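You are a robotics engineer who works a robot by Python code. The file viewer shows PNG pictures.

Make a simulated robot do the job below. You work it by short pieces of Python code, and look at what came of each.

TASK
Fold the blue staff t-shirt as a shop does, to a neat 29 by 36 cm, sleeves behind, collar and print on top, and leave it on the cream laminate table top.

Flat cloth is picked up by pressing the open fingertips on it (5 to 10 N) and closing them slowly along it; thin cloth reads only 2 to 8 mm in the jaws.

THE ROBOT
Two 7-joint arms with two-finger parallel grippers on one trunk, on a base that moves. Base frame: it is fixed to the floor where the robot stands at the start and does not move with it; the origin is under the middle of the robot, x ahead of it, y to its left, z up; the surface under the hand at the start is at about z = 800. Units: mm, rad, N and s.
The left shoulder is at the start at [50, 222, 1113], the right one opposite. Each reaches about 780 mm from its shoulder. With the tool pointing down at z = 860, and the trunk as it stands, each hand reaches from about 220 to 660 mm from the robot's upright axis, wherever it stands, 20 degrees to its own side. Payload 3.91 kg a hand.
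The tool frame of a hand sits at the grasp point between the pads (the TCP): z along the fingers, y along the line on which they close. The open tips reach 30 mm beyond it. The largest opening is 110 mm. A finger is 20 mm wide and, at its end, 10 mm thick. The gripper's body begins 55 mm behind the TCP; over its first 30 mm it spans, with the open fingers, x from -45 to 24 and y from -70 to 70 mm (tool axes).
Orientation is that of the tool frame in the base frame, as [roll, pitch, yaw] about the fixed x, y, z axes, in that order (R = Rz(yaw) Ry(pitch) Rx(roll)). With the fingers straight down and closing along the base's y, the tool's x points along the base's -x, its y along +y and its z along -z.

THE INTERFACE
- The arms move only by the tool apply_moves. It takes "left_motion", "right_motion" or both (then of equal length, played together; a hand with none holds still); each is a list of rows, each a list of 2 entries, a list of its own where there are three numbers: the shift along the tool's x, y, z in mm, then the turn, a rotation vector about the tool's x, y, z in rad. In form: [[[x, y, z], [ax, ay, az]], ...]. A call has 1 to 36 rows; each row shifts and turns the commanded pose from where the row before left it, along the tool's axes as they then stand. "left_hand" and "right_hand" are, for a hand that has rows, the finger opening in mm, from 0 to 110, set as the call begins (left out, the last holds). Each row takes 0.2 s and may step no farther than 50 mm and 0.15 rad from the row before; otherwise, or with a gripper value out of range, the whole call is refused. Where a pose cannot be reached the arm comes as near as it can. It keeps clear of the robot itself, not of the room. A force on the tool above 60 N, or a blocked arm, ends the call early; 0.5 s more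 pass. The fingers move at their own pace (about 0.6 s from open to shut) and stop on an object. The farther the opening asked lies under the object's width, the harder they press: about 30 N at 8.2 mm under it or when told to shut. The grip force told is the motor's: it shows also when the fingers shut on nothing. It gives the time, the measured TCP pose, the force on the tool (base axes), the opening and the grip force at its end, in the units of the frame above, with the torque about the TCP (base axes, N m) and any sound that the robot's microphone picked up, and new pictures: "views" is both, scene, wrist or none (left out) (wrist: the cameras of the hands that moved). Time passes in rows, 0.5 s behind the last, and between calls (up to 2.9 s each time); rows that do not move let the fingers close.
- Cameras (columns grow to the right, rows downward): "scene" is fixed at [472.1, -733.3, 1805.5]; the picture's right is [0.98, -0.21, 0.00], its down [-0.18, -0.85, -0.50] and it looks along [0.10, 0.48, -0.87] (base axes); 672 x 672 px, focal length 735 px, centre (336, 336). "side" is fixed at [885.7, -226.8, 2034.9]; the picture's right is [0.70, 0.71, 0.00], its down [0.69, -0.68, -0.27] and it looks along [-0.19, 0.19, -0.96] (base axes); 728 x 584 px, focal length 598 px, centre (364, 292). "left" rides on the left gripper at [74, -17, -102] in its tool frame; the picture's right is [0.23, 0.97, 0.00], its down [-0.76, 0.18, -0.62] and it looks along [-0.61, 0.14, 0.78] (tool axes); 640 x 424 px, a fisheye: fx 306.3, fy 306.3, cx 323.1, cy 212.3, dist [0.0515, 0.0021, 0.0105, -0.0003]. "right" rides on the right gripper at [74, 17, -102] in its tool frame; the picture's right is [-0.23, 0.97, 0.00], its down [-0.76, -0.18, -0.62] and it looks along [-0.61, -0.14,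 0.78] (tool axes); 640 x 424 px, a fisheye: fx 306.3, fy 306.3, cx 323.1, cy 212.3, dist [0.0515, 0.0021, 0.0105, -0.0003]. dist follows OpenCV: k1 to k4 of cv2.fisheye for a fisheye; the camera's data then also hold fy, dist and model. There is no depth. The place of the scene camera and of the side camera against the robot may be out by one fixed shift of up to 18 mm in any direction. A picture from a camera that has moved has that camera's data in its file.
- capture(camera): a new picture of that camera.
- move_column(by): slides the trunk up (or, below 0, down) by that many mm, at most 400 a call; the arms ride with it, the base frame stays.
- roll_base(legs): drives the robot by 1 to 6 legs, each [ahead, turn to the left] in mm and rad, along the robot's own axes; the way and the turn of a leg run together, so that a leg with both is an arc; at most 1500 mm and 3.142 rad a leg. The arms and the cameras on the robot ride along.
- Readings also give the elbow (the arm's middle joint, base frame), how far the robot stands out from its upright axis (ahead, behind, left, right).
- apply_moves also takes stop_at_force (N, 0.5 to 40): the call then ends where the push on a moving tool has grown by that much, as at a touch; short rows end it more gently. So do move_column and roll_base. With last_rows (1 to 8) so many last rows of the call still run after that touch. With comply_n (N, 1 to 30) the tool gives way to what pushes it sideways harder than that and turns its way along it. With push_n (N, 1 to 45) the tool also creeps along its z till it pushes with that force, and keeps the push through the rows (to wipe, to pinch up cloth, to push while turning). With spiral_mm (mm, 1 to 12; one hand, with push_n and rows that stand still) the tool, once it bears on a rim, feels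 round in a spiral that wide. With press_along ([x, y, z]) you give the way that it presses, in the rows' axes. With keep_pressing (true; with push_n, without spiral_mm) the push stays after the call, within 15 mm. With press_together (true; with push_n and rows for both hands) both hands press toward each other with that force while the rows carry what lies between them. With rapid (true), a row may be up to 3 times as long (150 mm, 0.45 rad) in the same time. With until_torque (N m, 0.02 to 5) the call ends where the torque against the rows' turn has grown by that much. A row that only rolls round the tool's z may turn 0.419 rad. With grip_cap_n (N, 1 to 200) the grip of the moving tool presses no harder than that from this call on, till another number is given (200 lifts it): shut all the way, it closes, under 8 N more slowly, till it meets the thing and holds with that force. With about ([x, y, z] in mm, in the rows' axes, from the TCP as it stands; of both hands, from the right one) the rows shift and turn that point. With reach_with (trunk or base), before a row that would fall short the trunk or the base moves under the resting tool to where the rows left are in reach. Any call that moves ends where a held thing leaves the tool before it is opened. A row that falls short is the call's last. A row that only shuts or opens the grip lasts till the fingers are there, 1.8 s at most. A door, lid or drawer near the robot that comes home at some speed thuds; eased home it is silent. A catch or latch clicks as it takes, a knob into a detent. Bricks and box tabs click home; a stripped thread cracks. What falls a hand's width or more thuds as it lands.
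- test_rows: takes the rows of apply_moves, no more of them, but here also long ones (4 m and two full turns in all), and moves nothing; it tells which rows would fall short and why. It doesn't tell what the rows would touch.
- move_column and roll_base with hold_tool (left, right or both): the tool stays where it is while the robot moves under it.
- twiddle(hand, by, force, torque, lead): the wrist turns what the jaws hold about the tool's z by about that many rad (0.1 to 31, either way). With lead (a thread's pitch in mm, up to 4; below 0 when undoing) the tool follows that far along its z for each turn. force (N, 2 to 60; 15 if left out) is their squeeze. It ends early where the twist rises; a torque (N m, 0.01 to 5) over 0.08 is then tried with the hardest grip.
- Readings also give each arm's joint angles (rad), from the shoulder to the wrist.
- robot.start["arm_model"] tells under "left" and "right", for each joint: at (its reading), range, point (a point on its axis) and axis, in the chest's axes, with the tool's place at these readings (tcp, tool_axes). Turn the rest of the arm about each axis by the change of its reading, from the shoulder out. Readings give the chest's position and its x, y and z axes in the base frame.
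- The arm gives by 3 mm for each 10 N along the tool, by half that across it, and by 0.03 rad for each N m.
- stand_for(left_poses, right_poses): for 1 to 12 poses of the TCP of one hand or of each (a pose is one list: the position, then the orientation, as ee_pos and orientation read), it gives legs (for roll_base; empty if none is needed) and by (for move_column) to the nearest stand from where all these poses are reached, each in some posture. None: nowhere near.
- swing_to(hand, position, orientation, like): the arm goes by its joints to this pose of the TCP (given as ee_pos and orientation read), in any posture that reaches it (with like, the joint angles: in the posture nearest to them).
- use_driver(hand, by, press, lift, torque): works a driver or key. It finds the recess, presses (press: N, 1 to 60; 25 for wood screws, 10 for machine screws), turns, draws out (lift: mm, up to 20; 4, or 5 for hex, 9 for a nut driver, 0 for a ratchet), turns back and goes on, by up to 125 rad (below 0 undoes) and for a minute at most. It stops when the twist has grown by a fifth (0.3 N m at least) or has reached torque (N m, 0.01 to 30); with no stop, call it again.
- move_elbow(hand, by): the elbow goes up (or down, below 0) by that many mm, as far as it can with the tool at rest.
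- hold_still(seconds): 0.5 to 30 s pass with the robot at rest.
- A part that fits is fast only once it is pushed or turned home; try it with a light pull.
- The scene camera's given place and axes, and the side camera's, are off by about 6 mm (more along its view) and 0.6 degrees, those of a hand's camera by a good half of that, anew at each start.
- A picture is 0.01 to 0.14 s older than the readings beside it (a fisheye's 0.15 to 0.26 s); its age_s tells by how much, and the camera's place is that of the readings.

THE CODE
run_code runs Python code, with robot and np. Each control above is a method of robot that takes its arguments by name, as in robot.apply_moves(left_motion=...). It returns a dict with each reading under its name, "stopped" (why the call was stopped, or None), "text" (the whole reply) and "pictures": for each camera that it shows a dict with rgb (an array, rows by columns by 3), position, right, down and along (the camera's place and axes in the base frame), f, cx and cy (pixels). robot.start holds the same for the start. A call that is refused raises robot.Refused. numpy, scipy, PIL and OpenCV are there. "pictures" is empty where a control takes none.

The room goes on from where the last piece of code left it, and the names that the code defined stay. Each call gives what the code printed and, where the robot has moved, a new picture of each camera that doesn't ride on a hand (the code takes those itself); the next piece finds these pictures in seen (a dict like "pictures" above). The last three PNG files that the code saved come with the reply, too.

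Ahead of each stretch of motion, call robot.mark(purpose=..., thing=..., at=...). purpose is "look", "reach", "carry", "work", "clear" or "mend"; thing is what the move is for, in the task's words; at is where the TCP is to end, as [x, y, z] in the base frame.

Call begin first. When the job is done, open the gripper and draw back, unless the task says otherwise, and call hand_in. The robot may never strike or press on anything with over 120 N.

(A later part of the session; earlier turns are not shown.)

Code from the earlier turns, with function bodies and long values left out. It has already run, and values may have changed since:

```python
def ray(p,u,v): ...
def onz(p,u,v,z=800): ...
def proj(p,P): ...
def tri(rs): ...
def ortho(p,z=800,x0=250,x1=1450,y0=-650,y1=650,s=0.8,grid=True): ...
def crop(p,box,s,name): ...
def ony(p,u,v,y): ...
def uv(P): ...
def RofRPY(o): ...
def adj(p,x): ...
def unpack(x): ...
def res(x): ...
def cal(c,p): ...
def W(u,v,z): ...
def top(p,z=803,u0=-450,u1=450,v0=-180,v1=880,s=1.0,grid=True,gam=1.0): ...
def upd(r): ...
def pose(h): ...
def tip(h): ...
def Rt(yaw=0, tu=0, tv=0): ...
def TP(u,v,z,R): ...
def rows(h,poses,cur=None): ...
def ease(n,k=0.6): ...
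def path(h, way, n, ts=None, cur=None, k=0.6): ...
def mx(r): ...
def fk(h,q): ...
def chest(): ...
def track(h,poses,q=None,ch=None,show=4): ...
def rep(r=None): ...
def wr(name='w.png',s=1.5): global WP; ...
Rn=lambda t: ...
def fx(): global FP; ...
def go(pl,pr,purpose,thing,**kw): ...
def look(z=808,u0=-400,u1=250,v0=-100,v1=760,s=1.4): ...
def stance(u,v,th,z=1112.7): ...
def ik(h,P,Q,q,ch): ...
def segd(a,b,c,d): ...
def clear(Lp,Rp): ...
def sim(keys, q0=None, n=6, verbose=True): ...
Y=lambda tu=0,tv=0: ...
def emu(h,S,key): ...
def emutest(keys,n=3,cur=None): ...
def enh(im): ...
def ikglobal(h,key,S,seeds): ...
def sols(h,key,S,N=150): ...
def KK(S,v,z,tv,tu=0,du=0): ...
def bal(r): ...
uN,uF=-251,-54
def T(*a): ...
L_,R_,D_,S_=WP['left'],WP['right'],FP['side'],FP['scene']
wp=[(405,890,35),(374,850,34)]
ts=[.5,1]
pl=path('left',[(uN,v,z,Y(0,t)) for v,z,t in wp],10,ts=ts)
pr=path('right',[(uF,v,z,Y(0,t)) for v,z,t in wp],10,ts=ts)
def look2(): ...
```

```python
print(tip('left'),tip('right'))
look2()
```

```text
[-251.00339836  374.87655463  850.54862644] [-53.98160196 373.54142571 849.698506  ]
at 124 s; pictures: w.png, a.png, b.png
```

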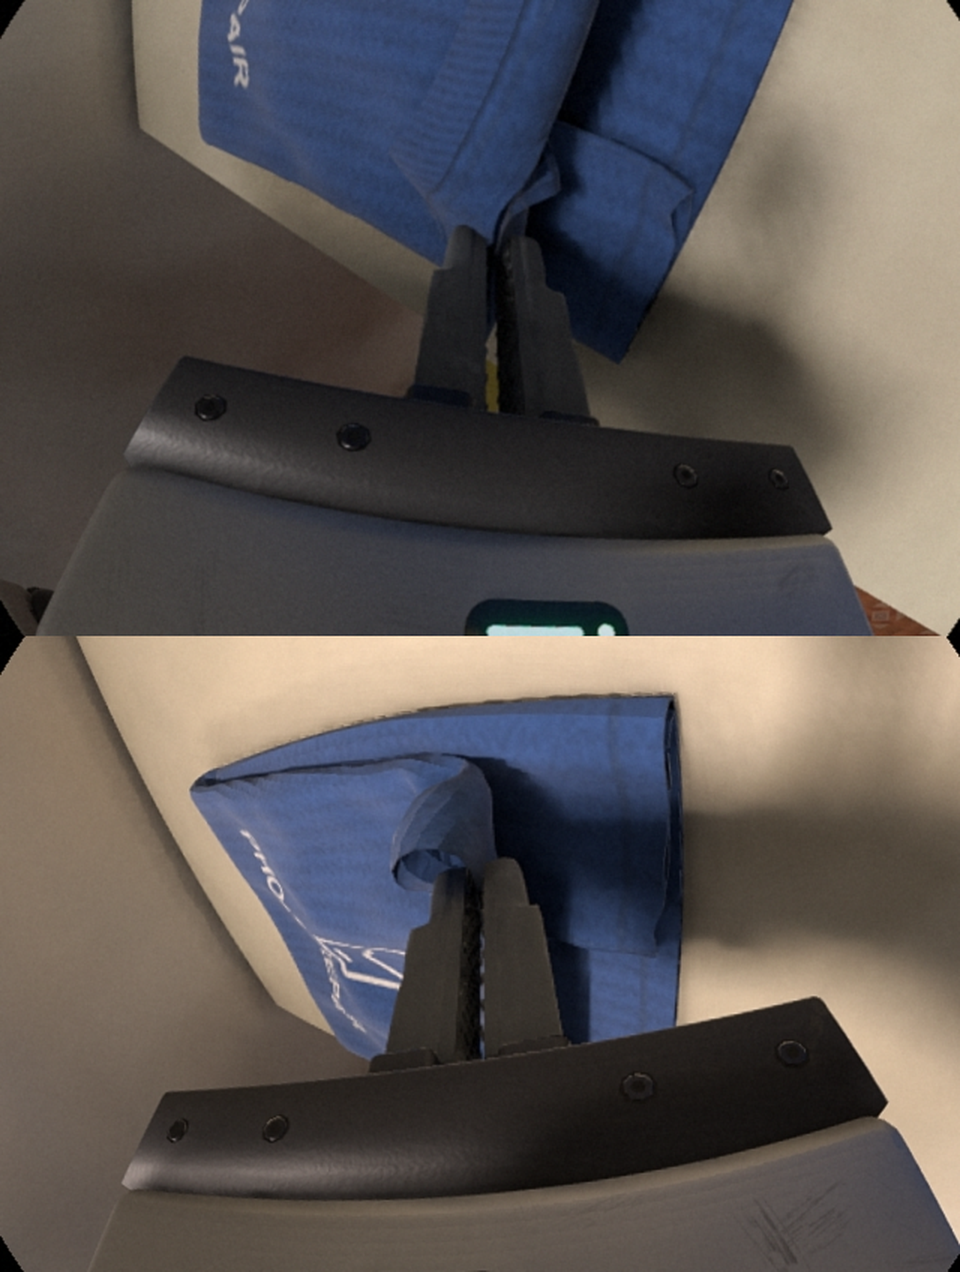

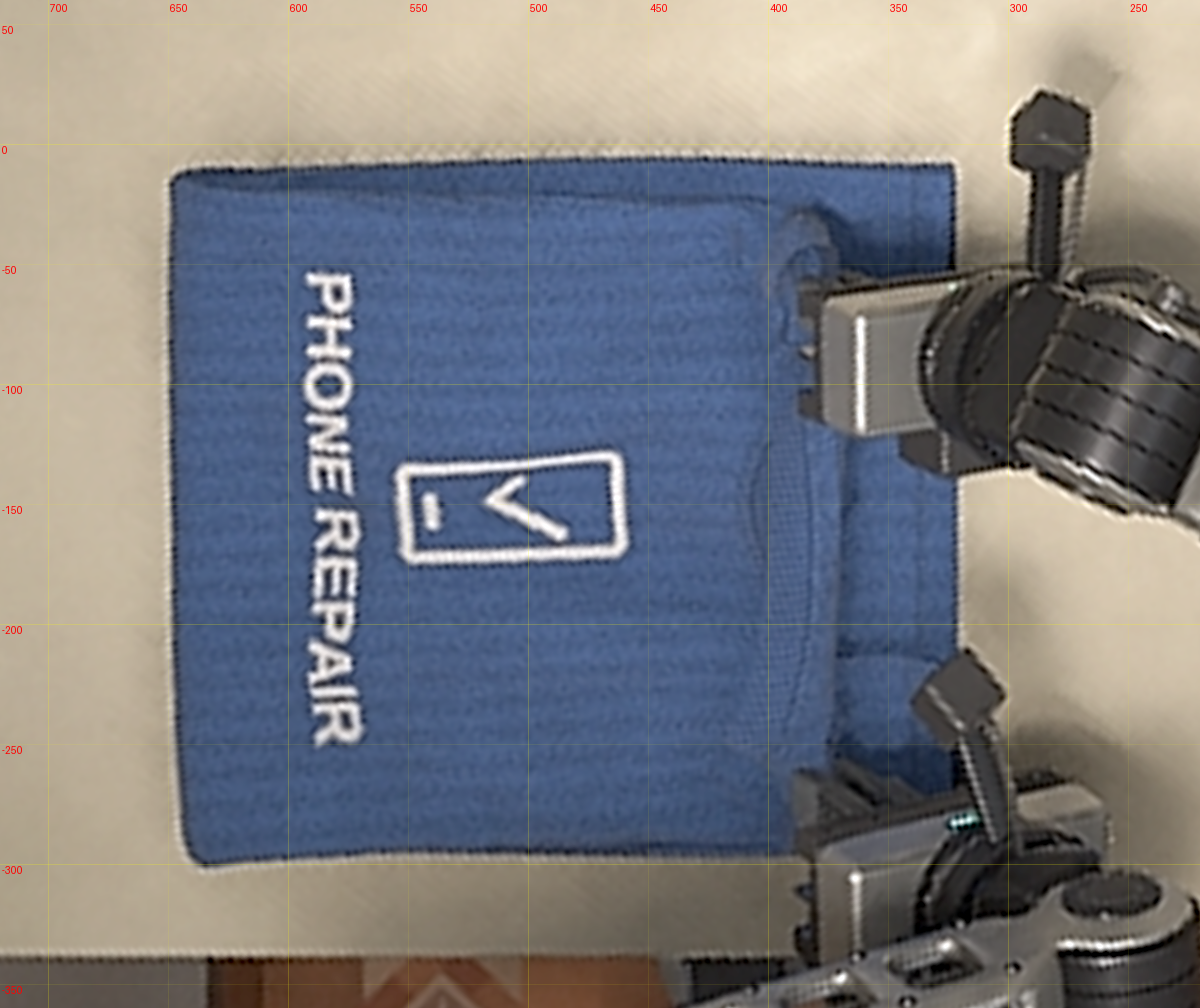

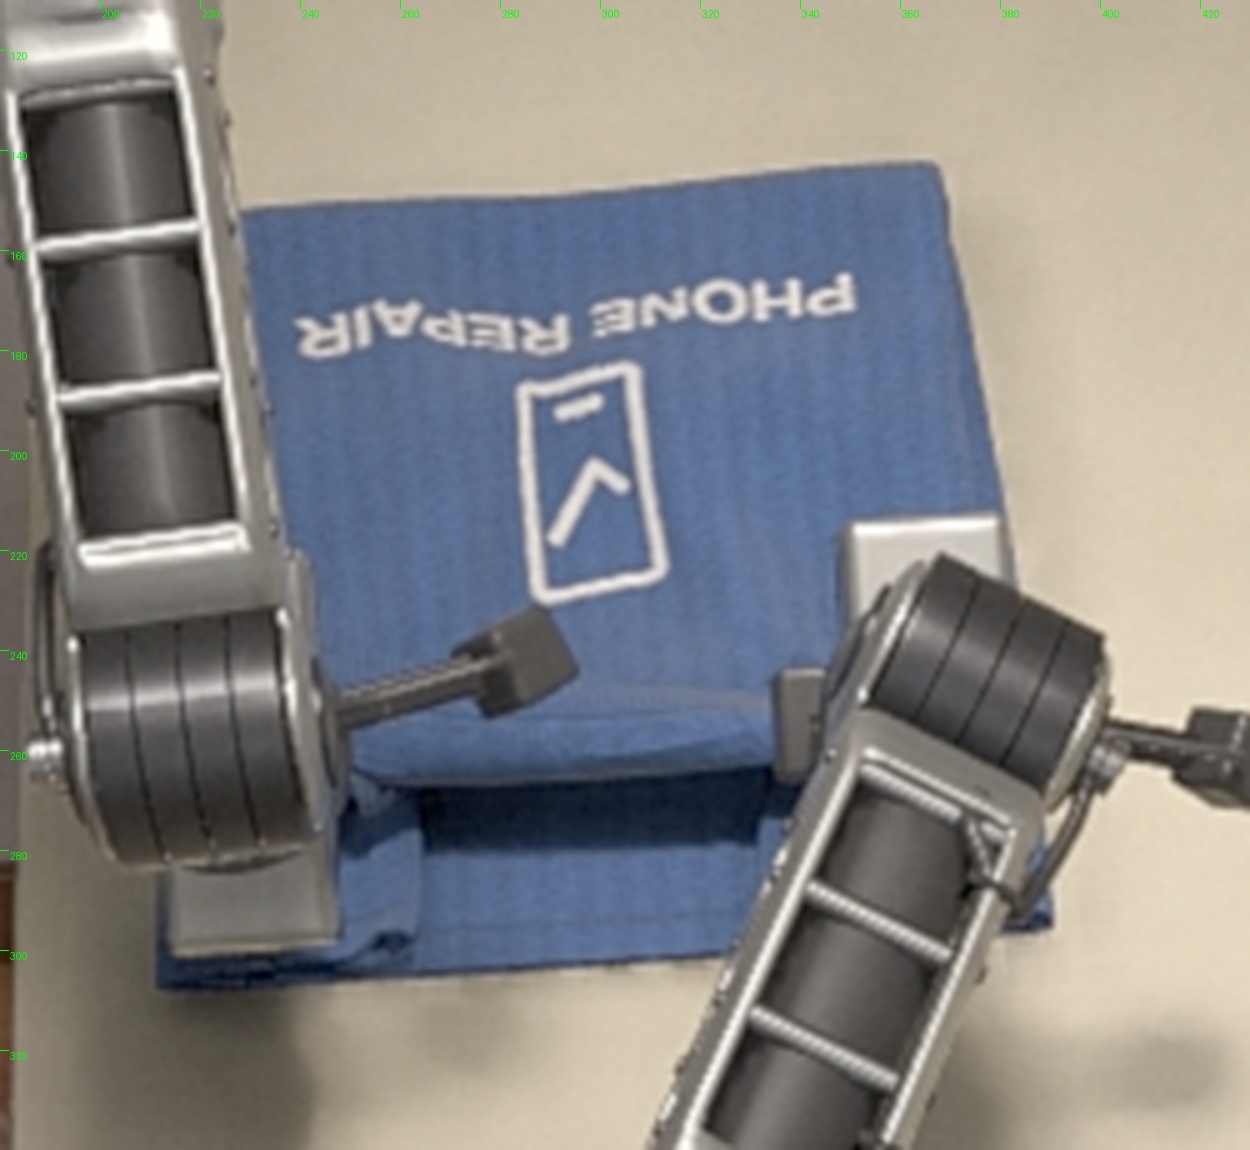

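```python
pl=path('left',[(uN,372,830,Y(0,25))],4); pr=path('right',[(uF,371,830,Y(0,25))],4)
r=go(pl,pr,'work','blue staff t-shirt (lay the shoulders down)')
print(tip('left'),tip('right'))
look2()
```

```text
L (np.float64(5.6), np.float64(0.047))
left 3 err 0 [ 1.78 -0.21 -2.02  1.65 -1.41  1.51  1.51] elbow [-290.  531. 1164.] wrist [-251.  279. 1029.]
R (np.float64(5.4), np.float64(0.048))
right 3 err 0 [ 1.3   0.61 -1.44  1.52  1.53 -1.13 -2.02] elbow [-185.   21. 1046.] wrist [ -54.  278. 1029.]
every row is in reach
stopped: None | clock 125.4
left tip [-250.8  371.8  830.6] F [-2.7 -2.1  4.9] w 6.0 g 17.6 elbow [-289.  531. 1164.] q [ 1.78 -0.21 -2.02  1.65 -1.41  1.51  1.5 ]
right tip [-53.6 371.3 830.7] F [ 0.2 -2.1  1.1] w 3.9 g 27.0 elbow [-185.   21. 1045.] q [ 1.3   0.61 -1.44  1.52  1.52 -1.13 -2.02]
base [-573.  310.    0.] heading 15.3 chest [154.3, -60.6, 1112.0] out [590.0, 290.0, 290.0, 440.0]
[-250.8426707   371.84818952  830.55258655] [-53.55552342 371.33482958 830.7147341 ]
at 125 s; pictures: scene, side, w.png, a.png, b.png
```

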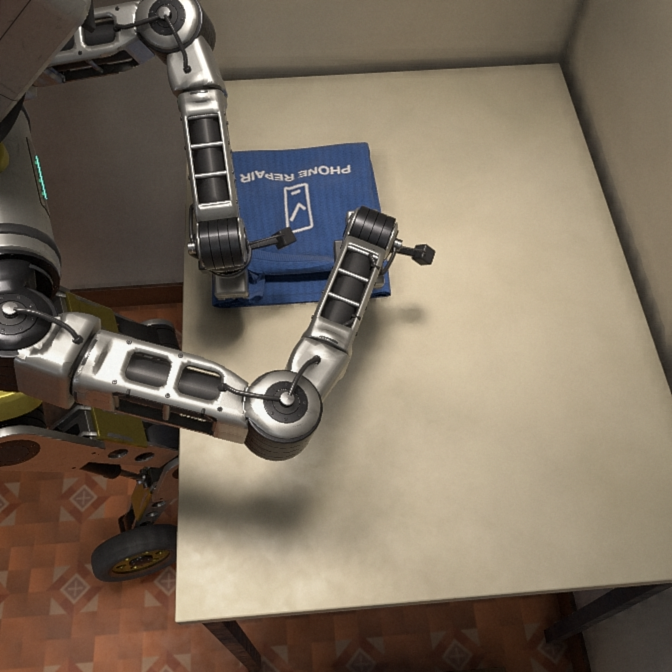

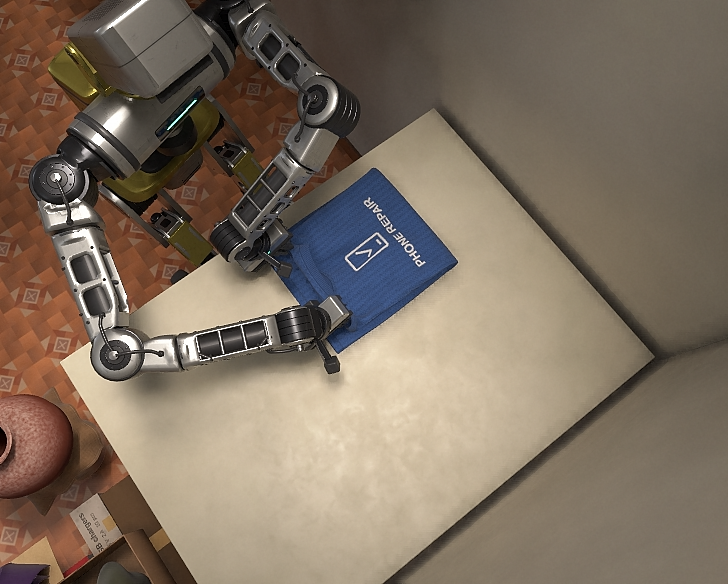

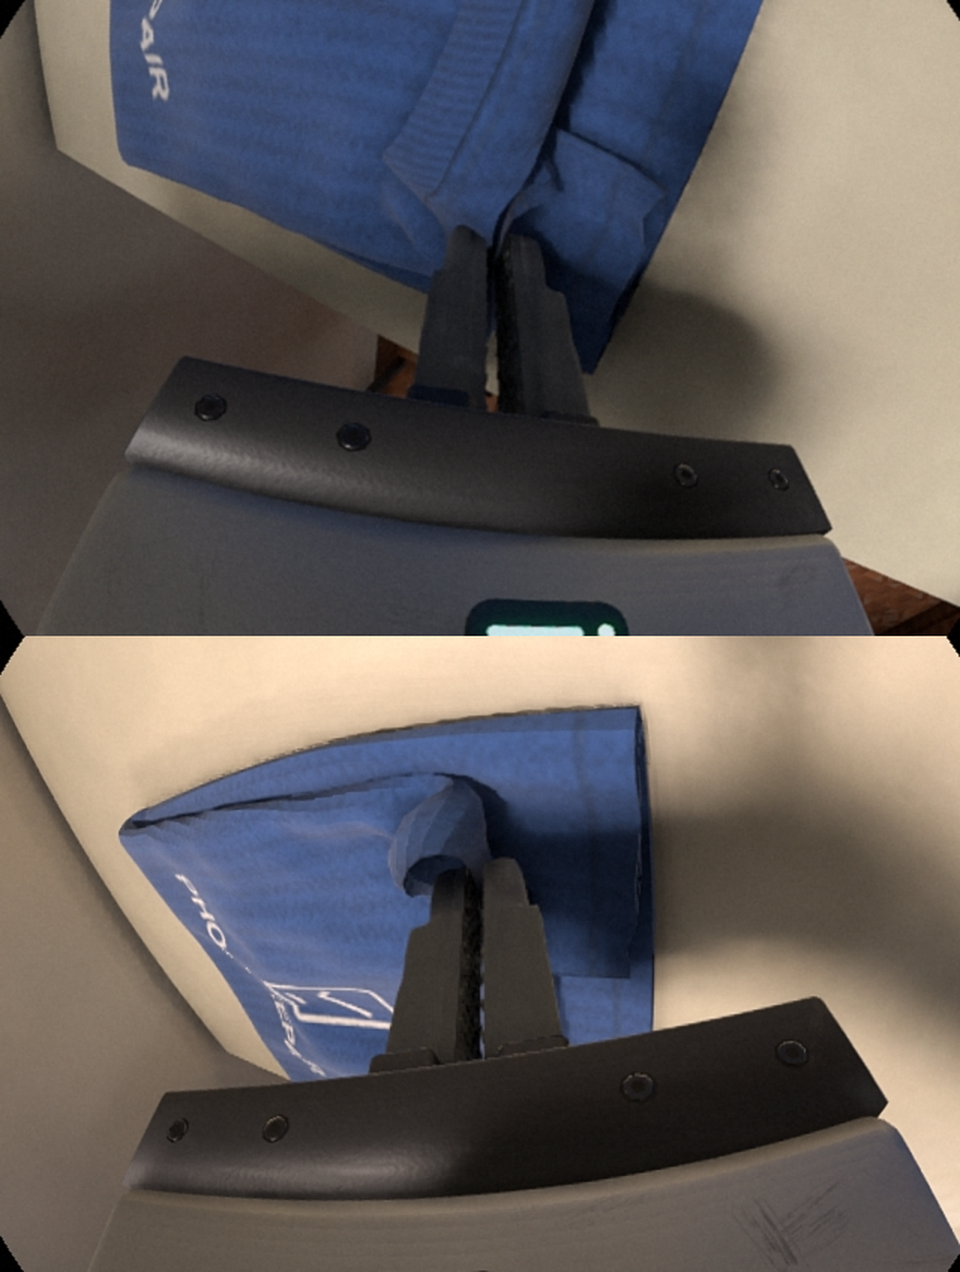

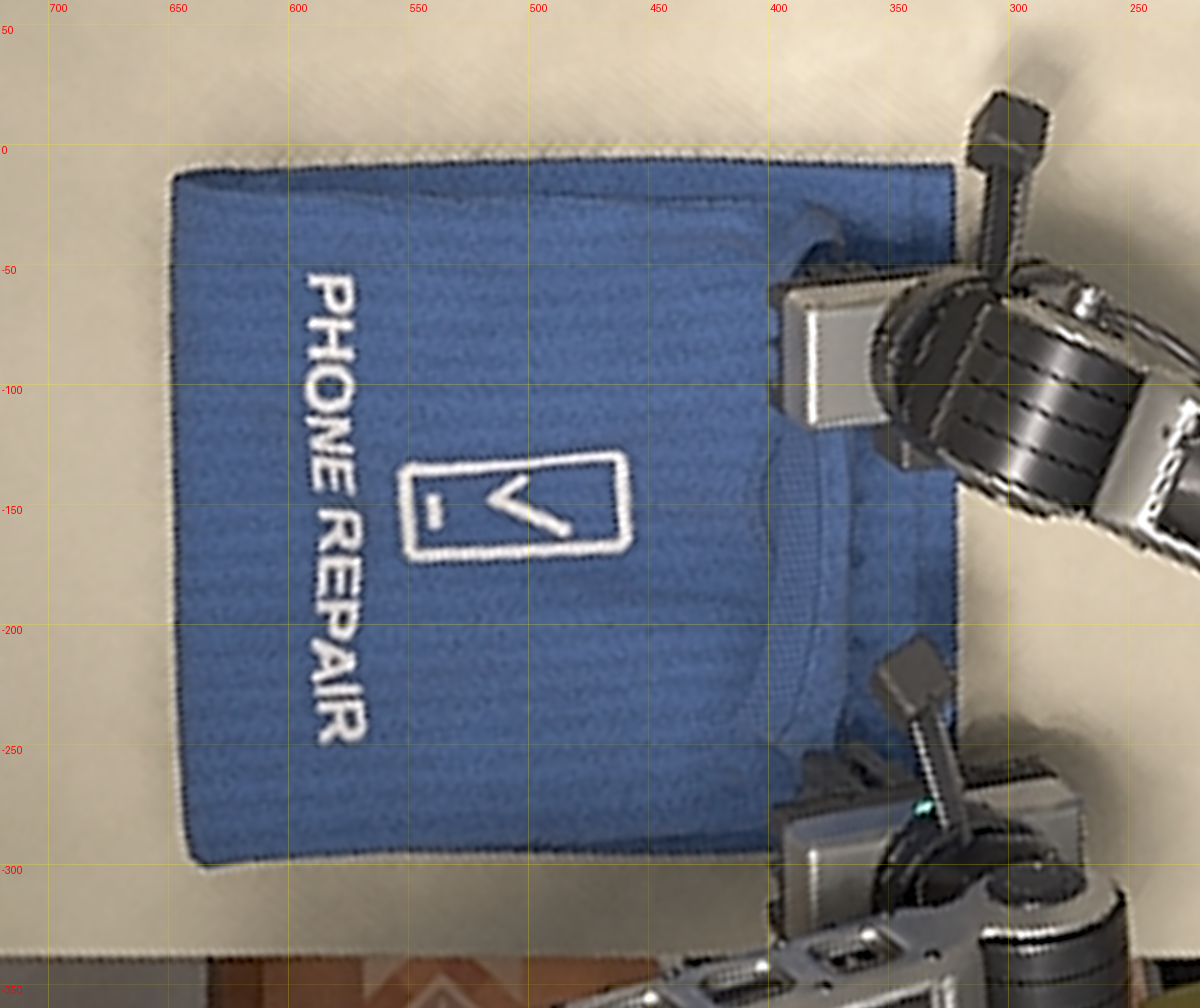

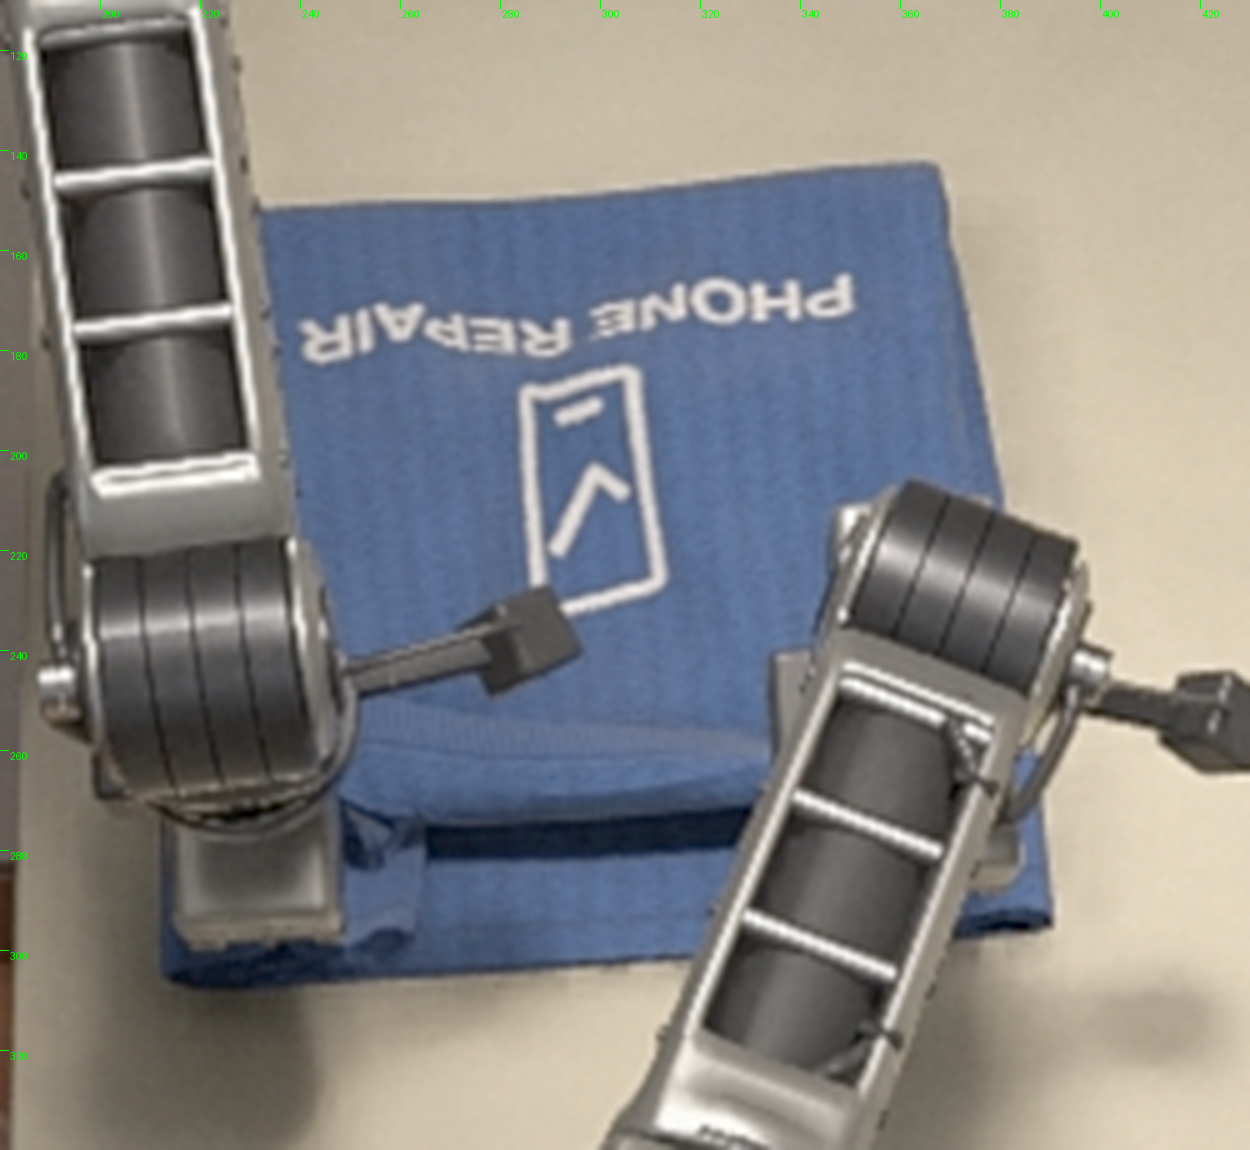

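```python
pl=path('left',[(uN,364,828,Y(0,18))],3); pr=path('right',[(uF,363,828,Y(0,18))],3)
pl=[pose('left')]+pl; pr=[pose('right')]+pr
r=go(pl,pr,'work','blue staff t-shirt (let the collar open)',left_hand=26,right_hand=26)
print(tip('left'),tip('right'))
look2()
```

```text
L (np.float64(1.9), np.float64(0.053))
left 3 err 0 [ 1.77 -0.14 -1.99  1.71 -1.44  1.42  1.5 ] elbow [-290.  553. 1163.] wrist [-251.  296. 1037.]
R (np.float64(2.2), np.float64(0.052))
right 3 err 0 [ 1.34  0.57 -1.48  1.49  1.5  -1.23 -1.98] elbow [-179.   35. 1054.] wrist [ -54.  295. 1037.]
every row is in reach
stopped: None | clock 131.6
left tip [-251.   363.9  828. ] F [-2.9 -1.5  5. ] w 26.2 g 0.1 elbow [-290.  553. 1163.] q [ 1.77 -0.14 -1.99  1.71 -1.44  1.42  1.5 ]
right tip [-54.1 362.8 828.2] F [-1.6 -2.2  0.5] w 25.9 g 0.0 elbow [-180.   35. 1054.] q [ 1.34  0.56 -1.47  1.48  1.5  -1.24 -1.98]
base [-573.  310.    0.] heading 15.3 chest [154.4, -60.7, 1111.9] out [600.0, 290.0, 290.0, 430.0]
[-251.04146776  363.86891901  827.97238198] [-54.08758049 362.84213529 828.17238198]
at 132 s; pictures: scene, side, w.png, a.png, b.png
```

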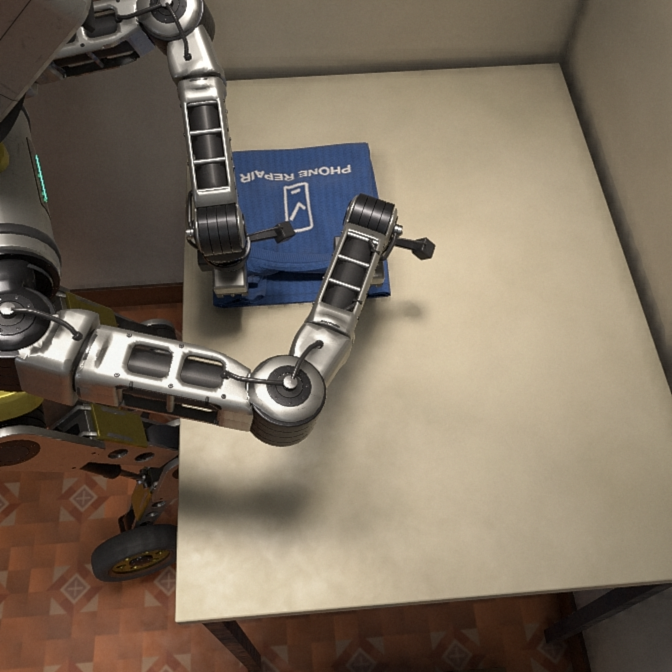

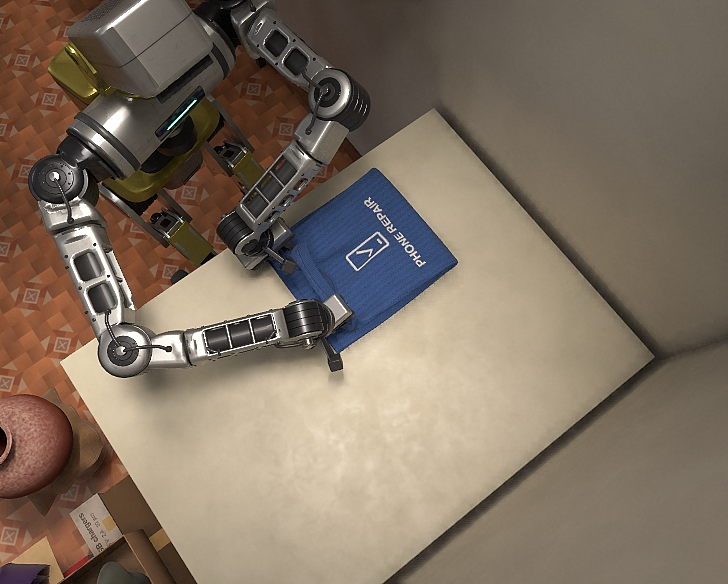

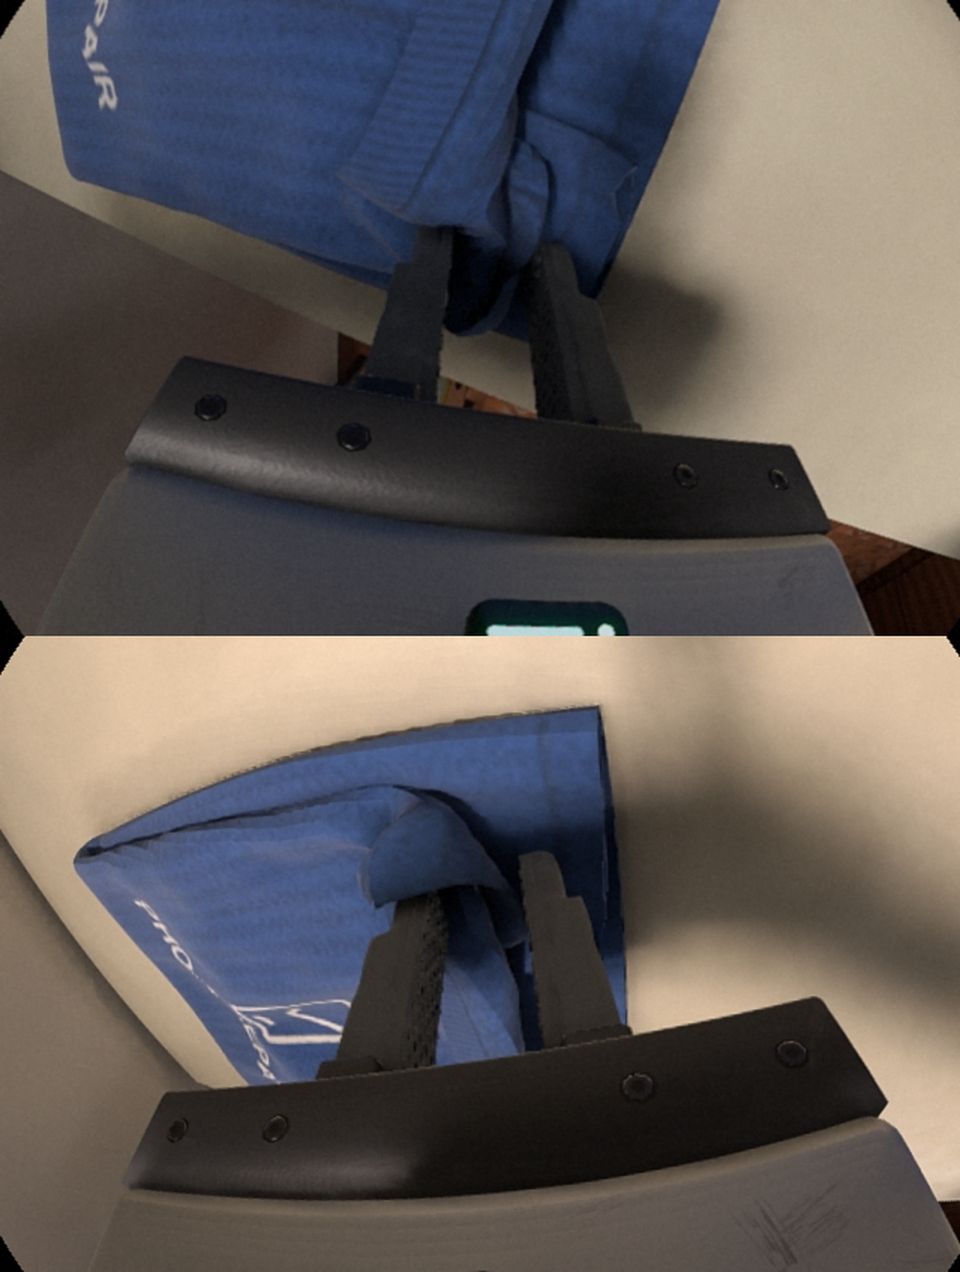

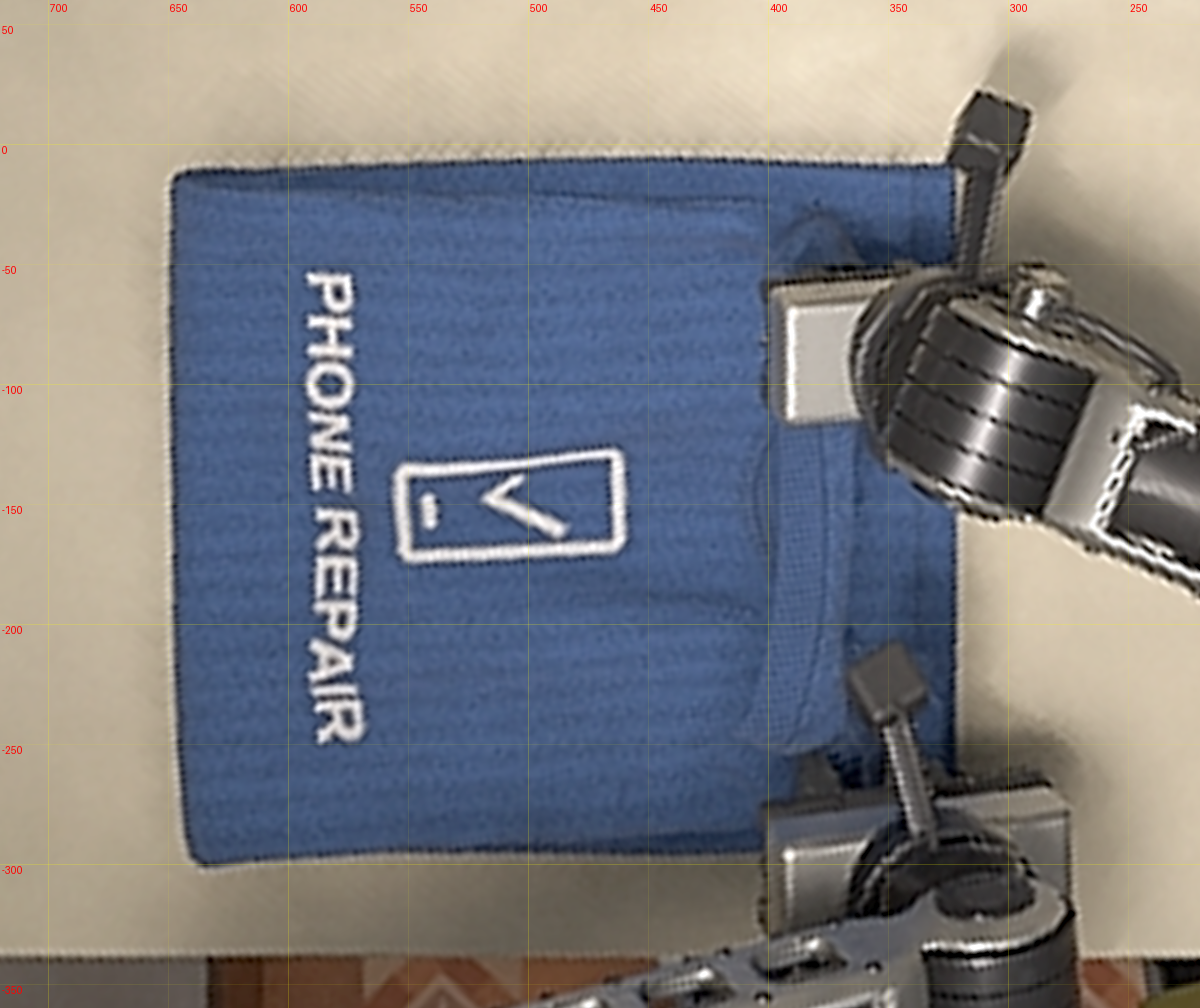

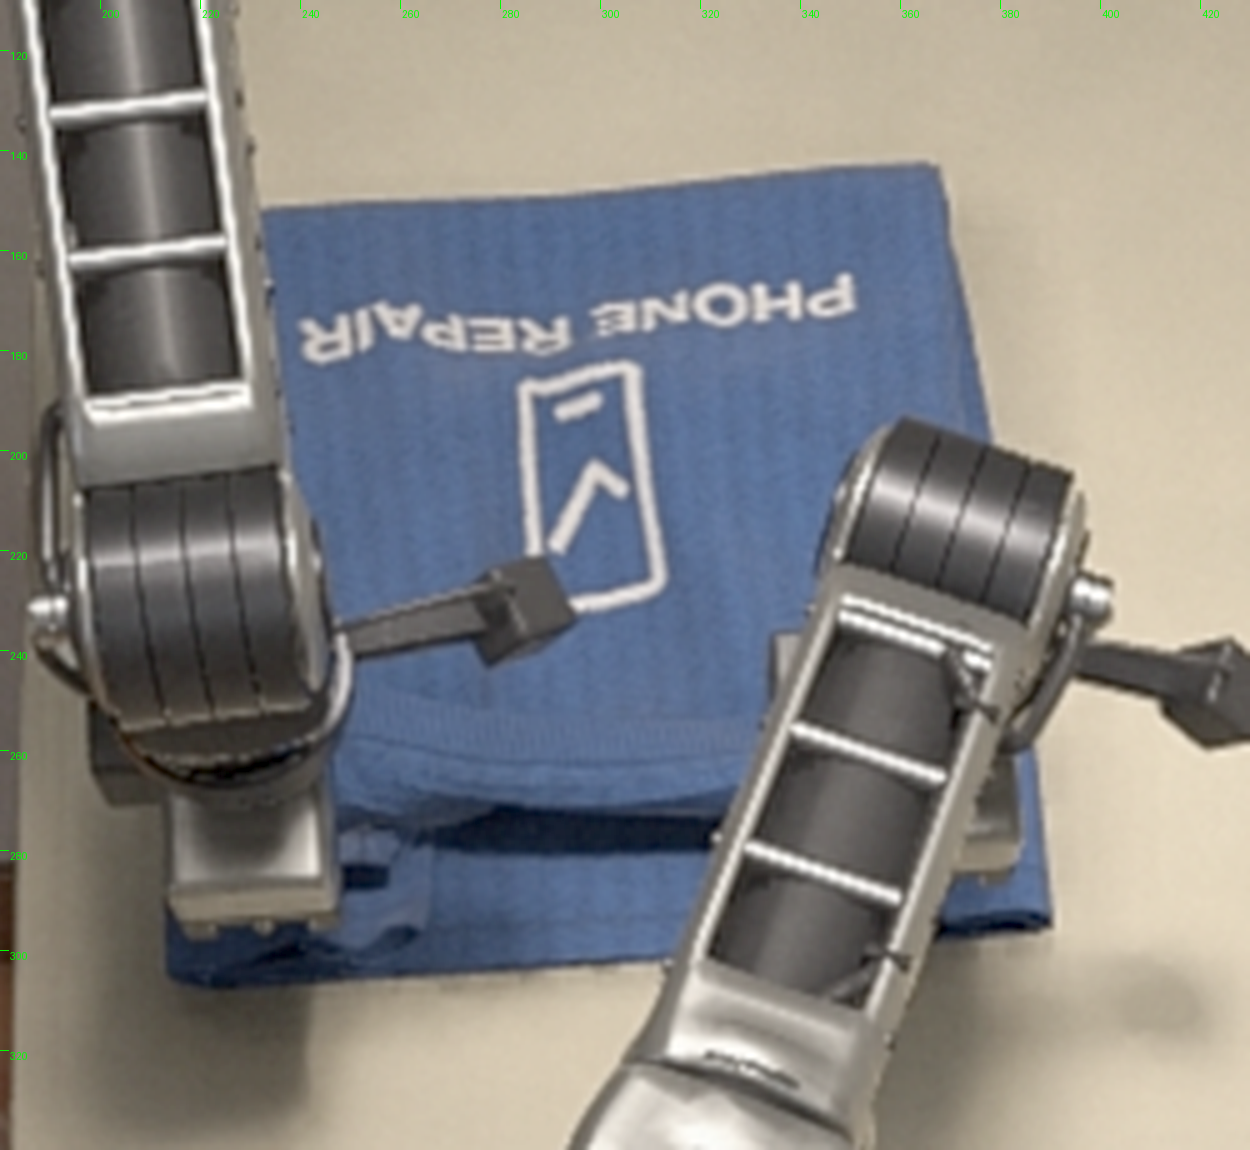

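```python
pl=path('left',[(uN,334,825,Y(0,8))],5); pr=path('right',[(uF,333,824,Y(0,8))],5)
r=go(pl,pr,'work','blue staff t-shirt (brush the collar open)')
print(tip('left'),tip('right'))
look2()
```

```text
L (np.float64(6.4), np.float64(0.045))
left 4 err 0 [ 1.74 -0.09 -1.94  1.73 -1.47  1.31  1.5 ] elbow [-290.  567. 1154.] wrist [-251.  303. 1043.]
R (np.float64(6.4), np.float64(0.045))
right 4 err 0 [ 1.39  0.55 -1.53  1.48  1.47 -1.37 -1.95] elbow [-176.   41. 1065.] wrist [ -54.  302. 1042.]
every row is in reach
stopped: None | clock 133.1
left tip [-251.2  334.2  824.8] F [-1.9 -1.4  3.9] w 26.2 g 0.1 elbow [-290.  567. 1153.] q [ 1.74 -0.09 -1.94  1.73 -1.47  1.31  1.5 ]
right tip [-54.1 333.1 823.9] F [-0.9 -1.  -0.1] w 25.9 g 0.1 elbow [-177.   42. 1064.] q [ 1.38  0.55 -1.52  1.47  1.48 -1.37 -1.95]
base [-573.  310.    0.] heading 15.3 chest [154.4, -60.6, 1111.9] out [590.0, 290.0, 290.0, 420.0]
[-251.20860827  334.24330731  824.80881108] [-54.12560632 333.13074194 823.90912284]
at 133 s; pictures: scene, side, w.png, a.png, b.png
```

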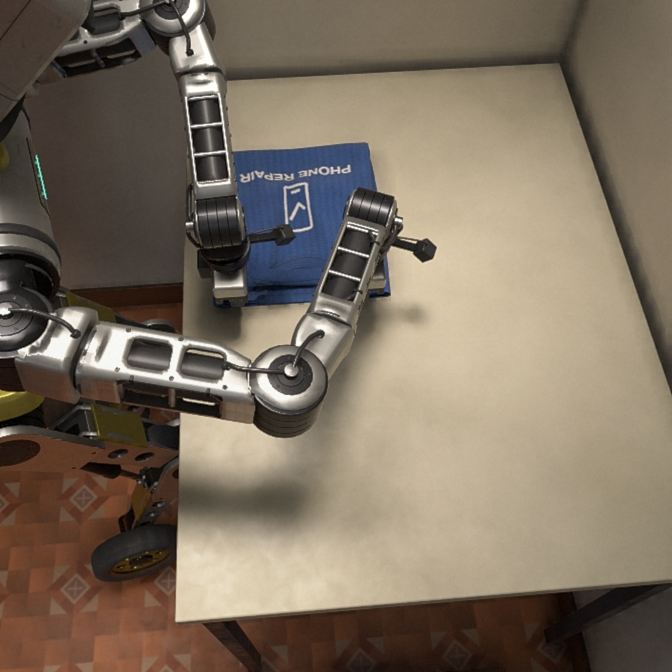

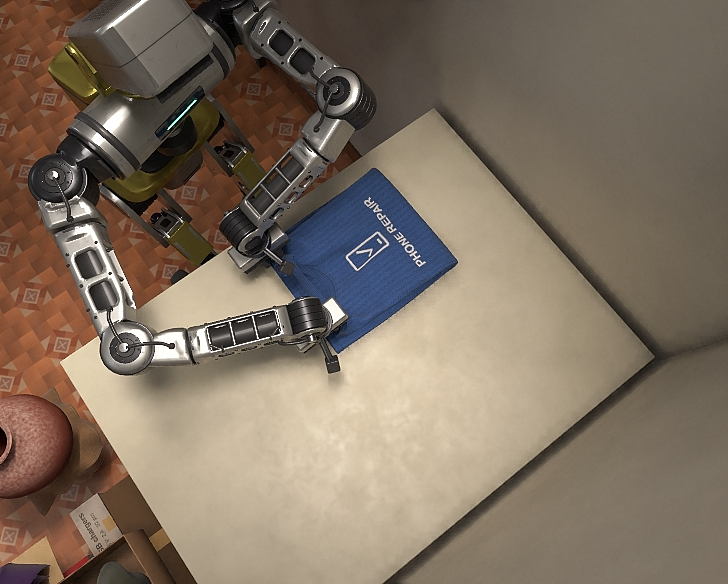

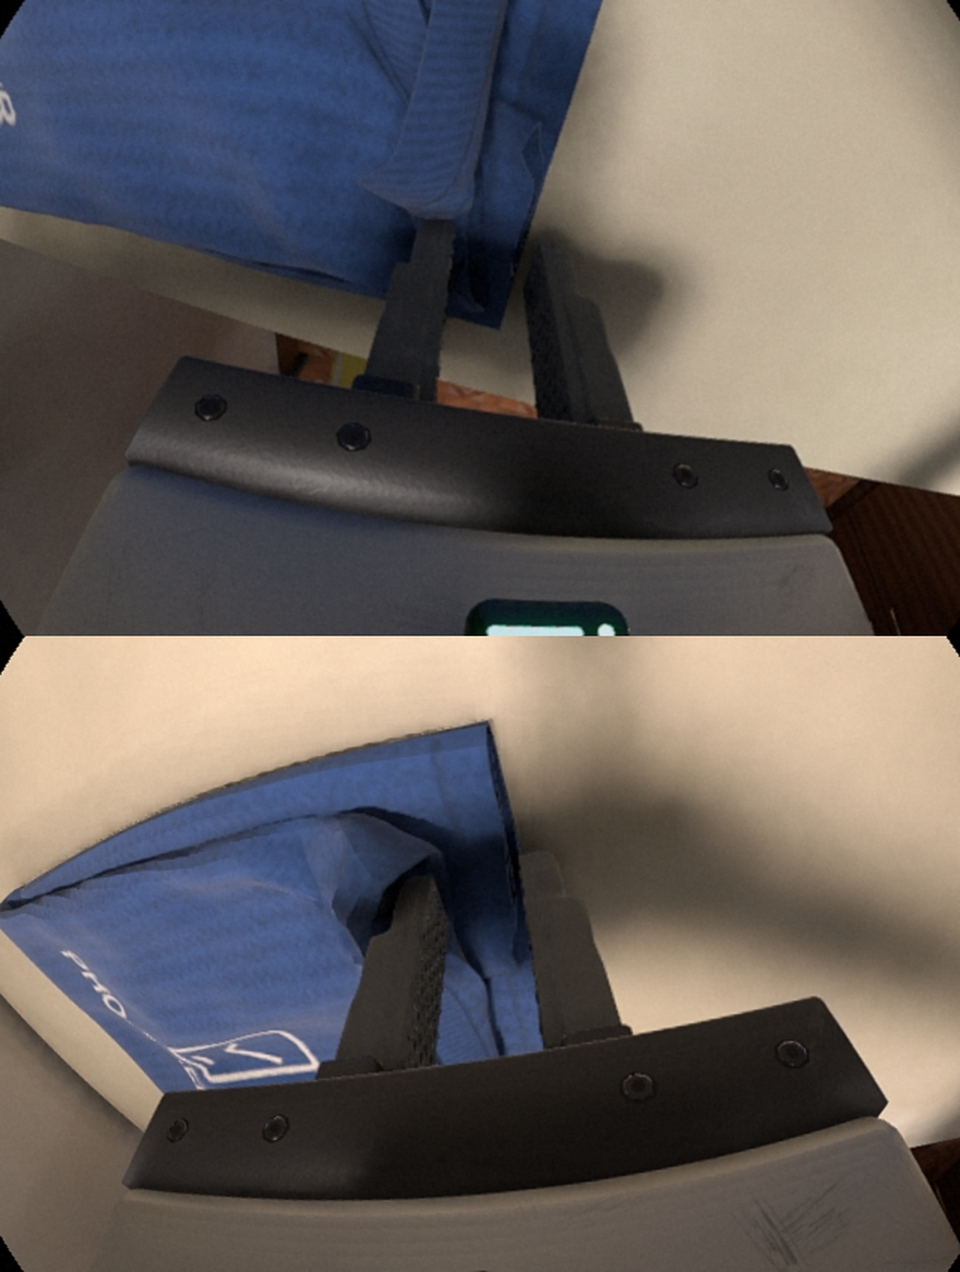

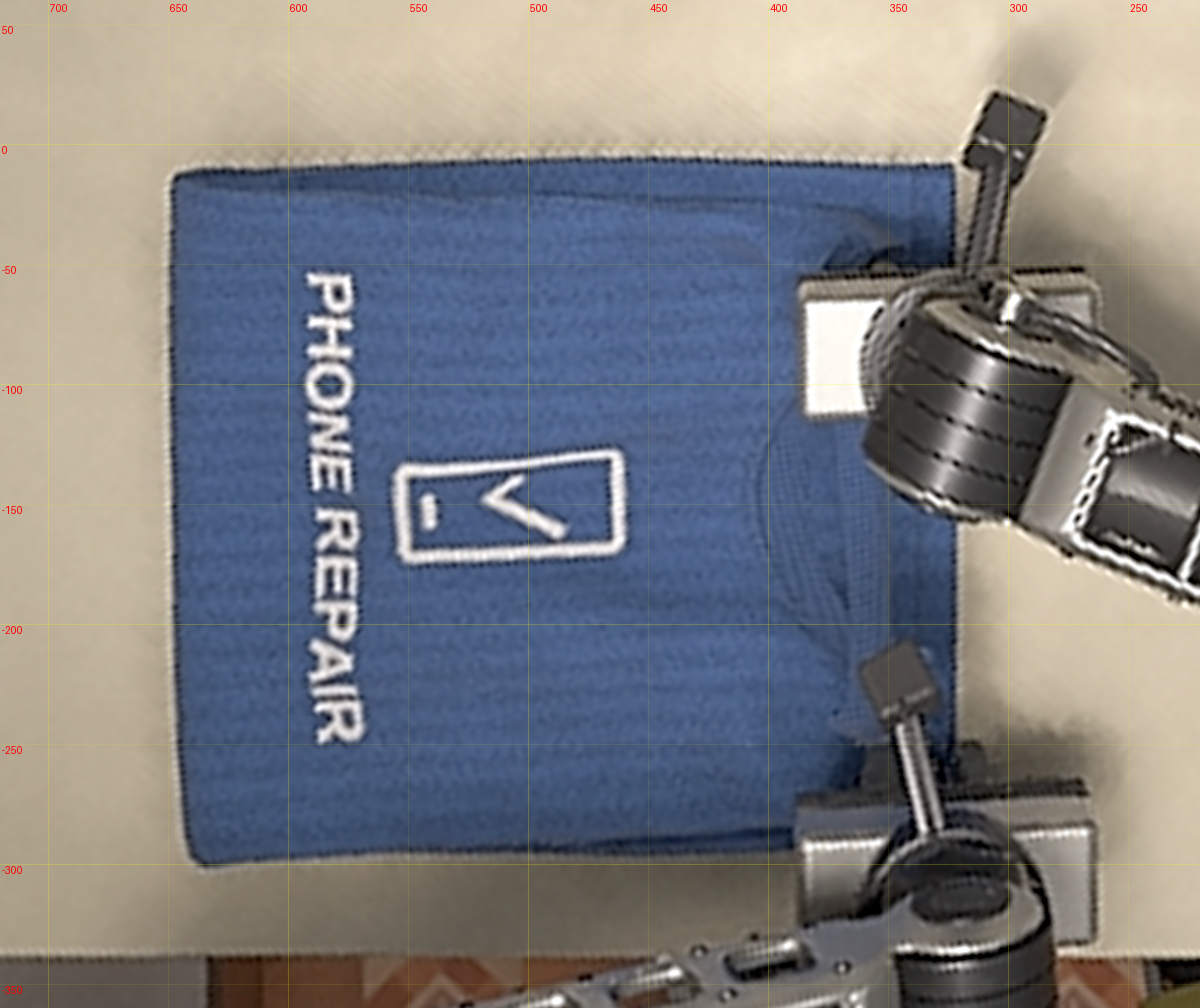

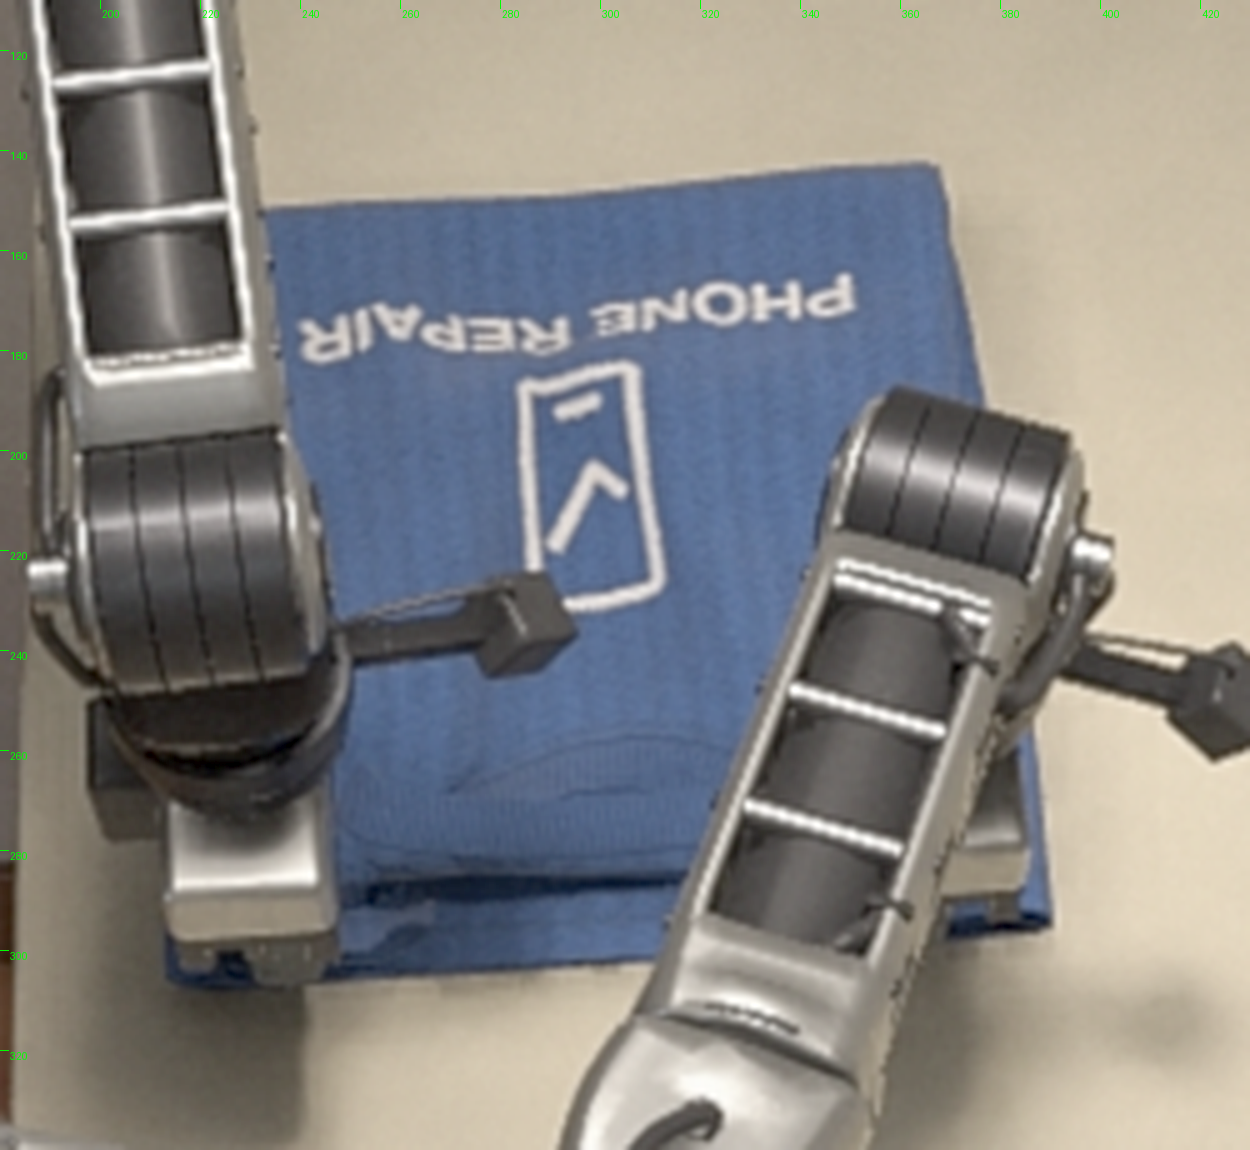

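```python
pl=path('left',[(uN,310,821,Y(0,2)),(uN,286,818,Y(0,0))],7); pr=path('right',[(uF,309,820,Y(0,2)),(uF,286,817,Y(0,0))],7)
r=go(pl,pr,'work','blue staff t-shirt (brush the collar open)')
print(tip('left'),tip('right'))
look2()
```

```text
L (np.float64(8.2), np.float64(0.038))
left 6 err 0 [ 1.68 -0.13 -1.9   1.68 -1.5   1.22  1.51] elbow [-287.  555. 1137.] wrist [-251.  286. 1038.]
R (np.float64(8.0), np.float64(0.037))
right 6 err 0 [ 1.41  0.6  -1.58  1.51  1.44 -1.46 -1.95] elbow [-178.   27. 1070.] wrist [ -54.  286. 1037.]
every row is in reach
stopped: None | clock 134.9
left tip [-251.8  285.4  818. ] F [-1.6 -0.9  3.7] w 26.1 g 0.0 elbow [-286.  555. 1136.] q [ 1.67 -0.13 -1.9   1.68 -1.5   1.22  1.52]
right tip [-54.2 286.  817. ] F [-1.2 -2.3  1.1] w 25.9 g 0.0 elbow [-178.   29. 1073.] q [ 1.42  0.6  -1.6   1.51  1.45 -1.46 -1.94]
base [-573.  310.    0.] heading 15.3 chest [154.4, -60.6, 1112.6] out [590.0, 290.0, 290.0, 440.0]
[-251.79220066  285.39671636  818.00003805] [-54.24854629 285.95470182 817.00003805]
at 135 s; pictures: scene, side, w.png, a.png, b.png
```

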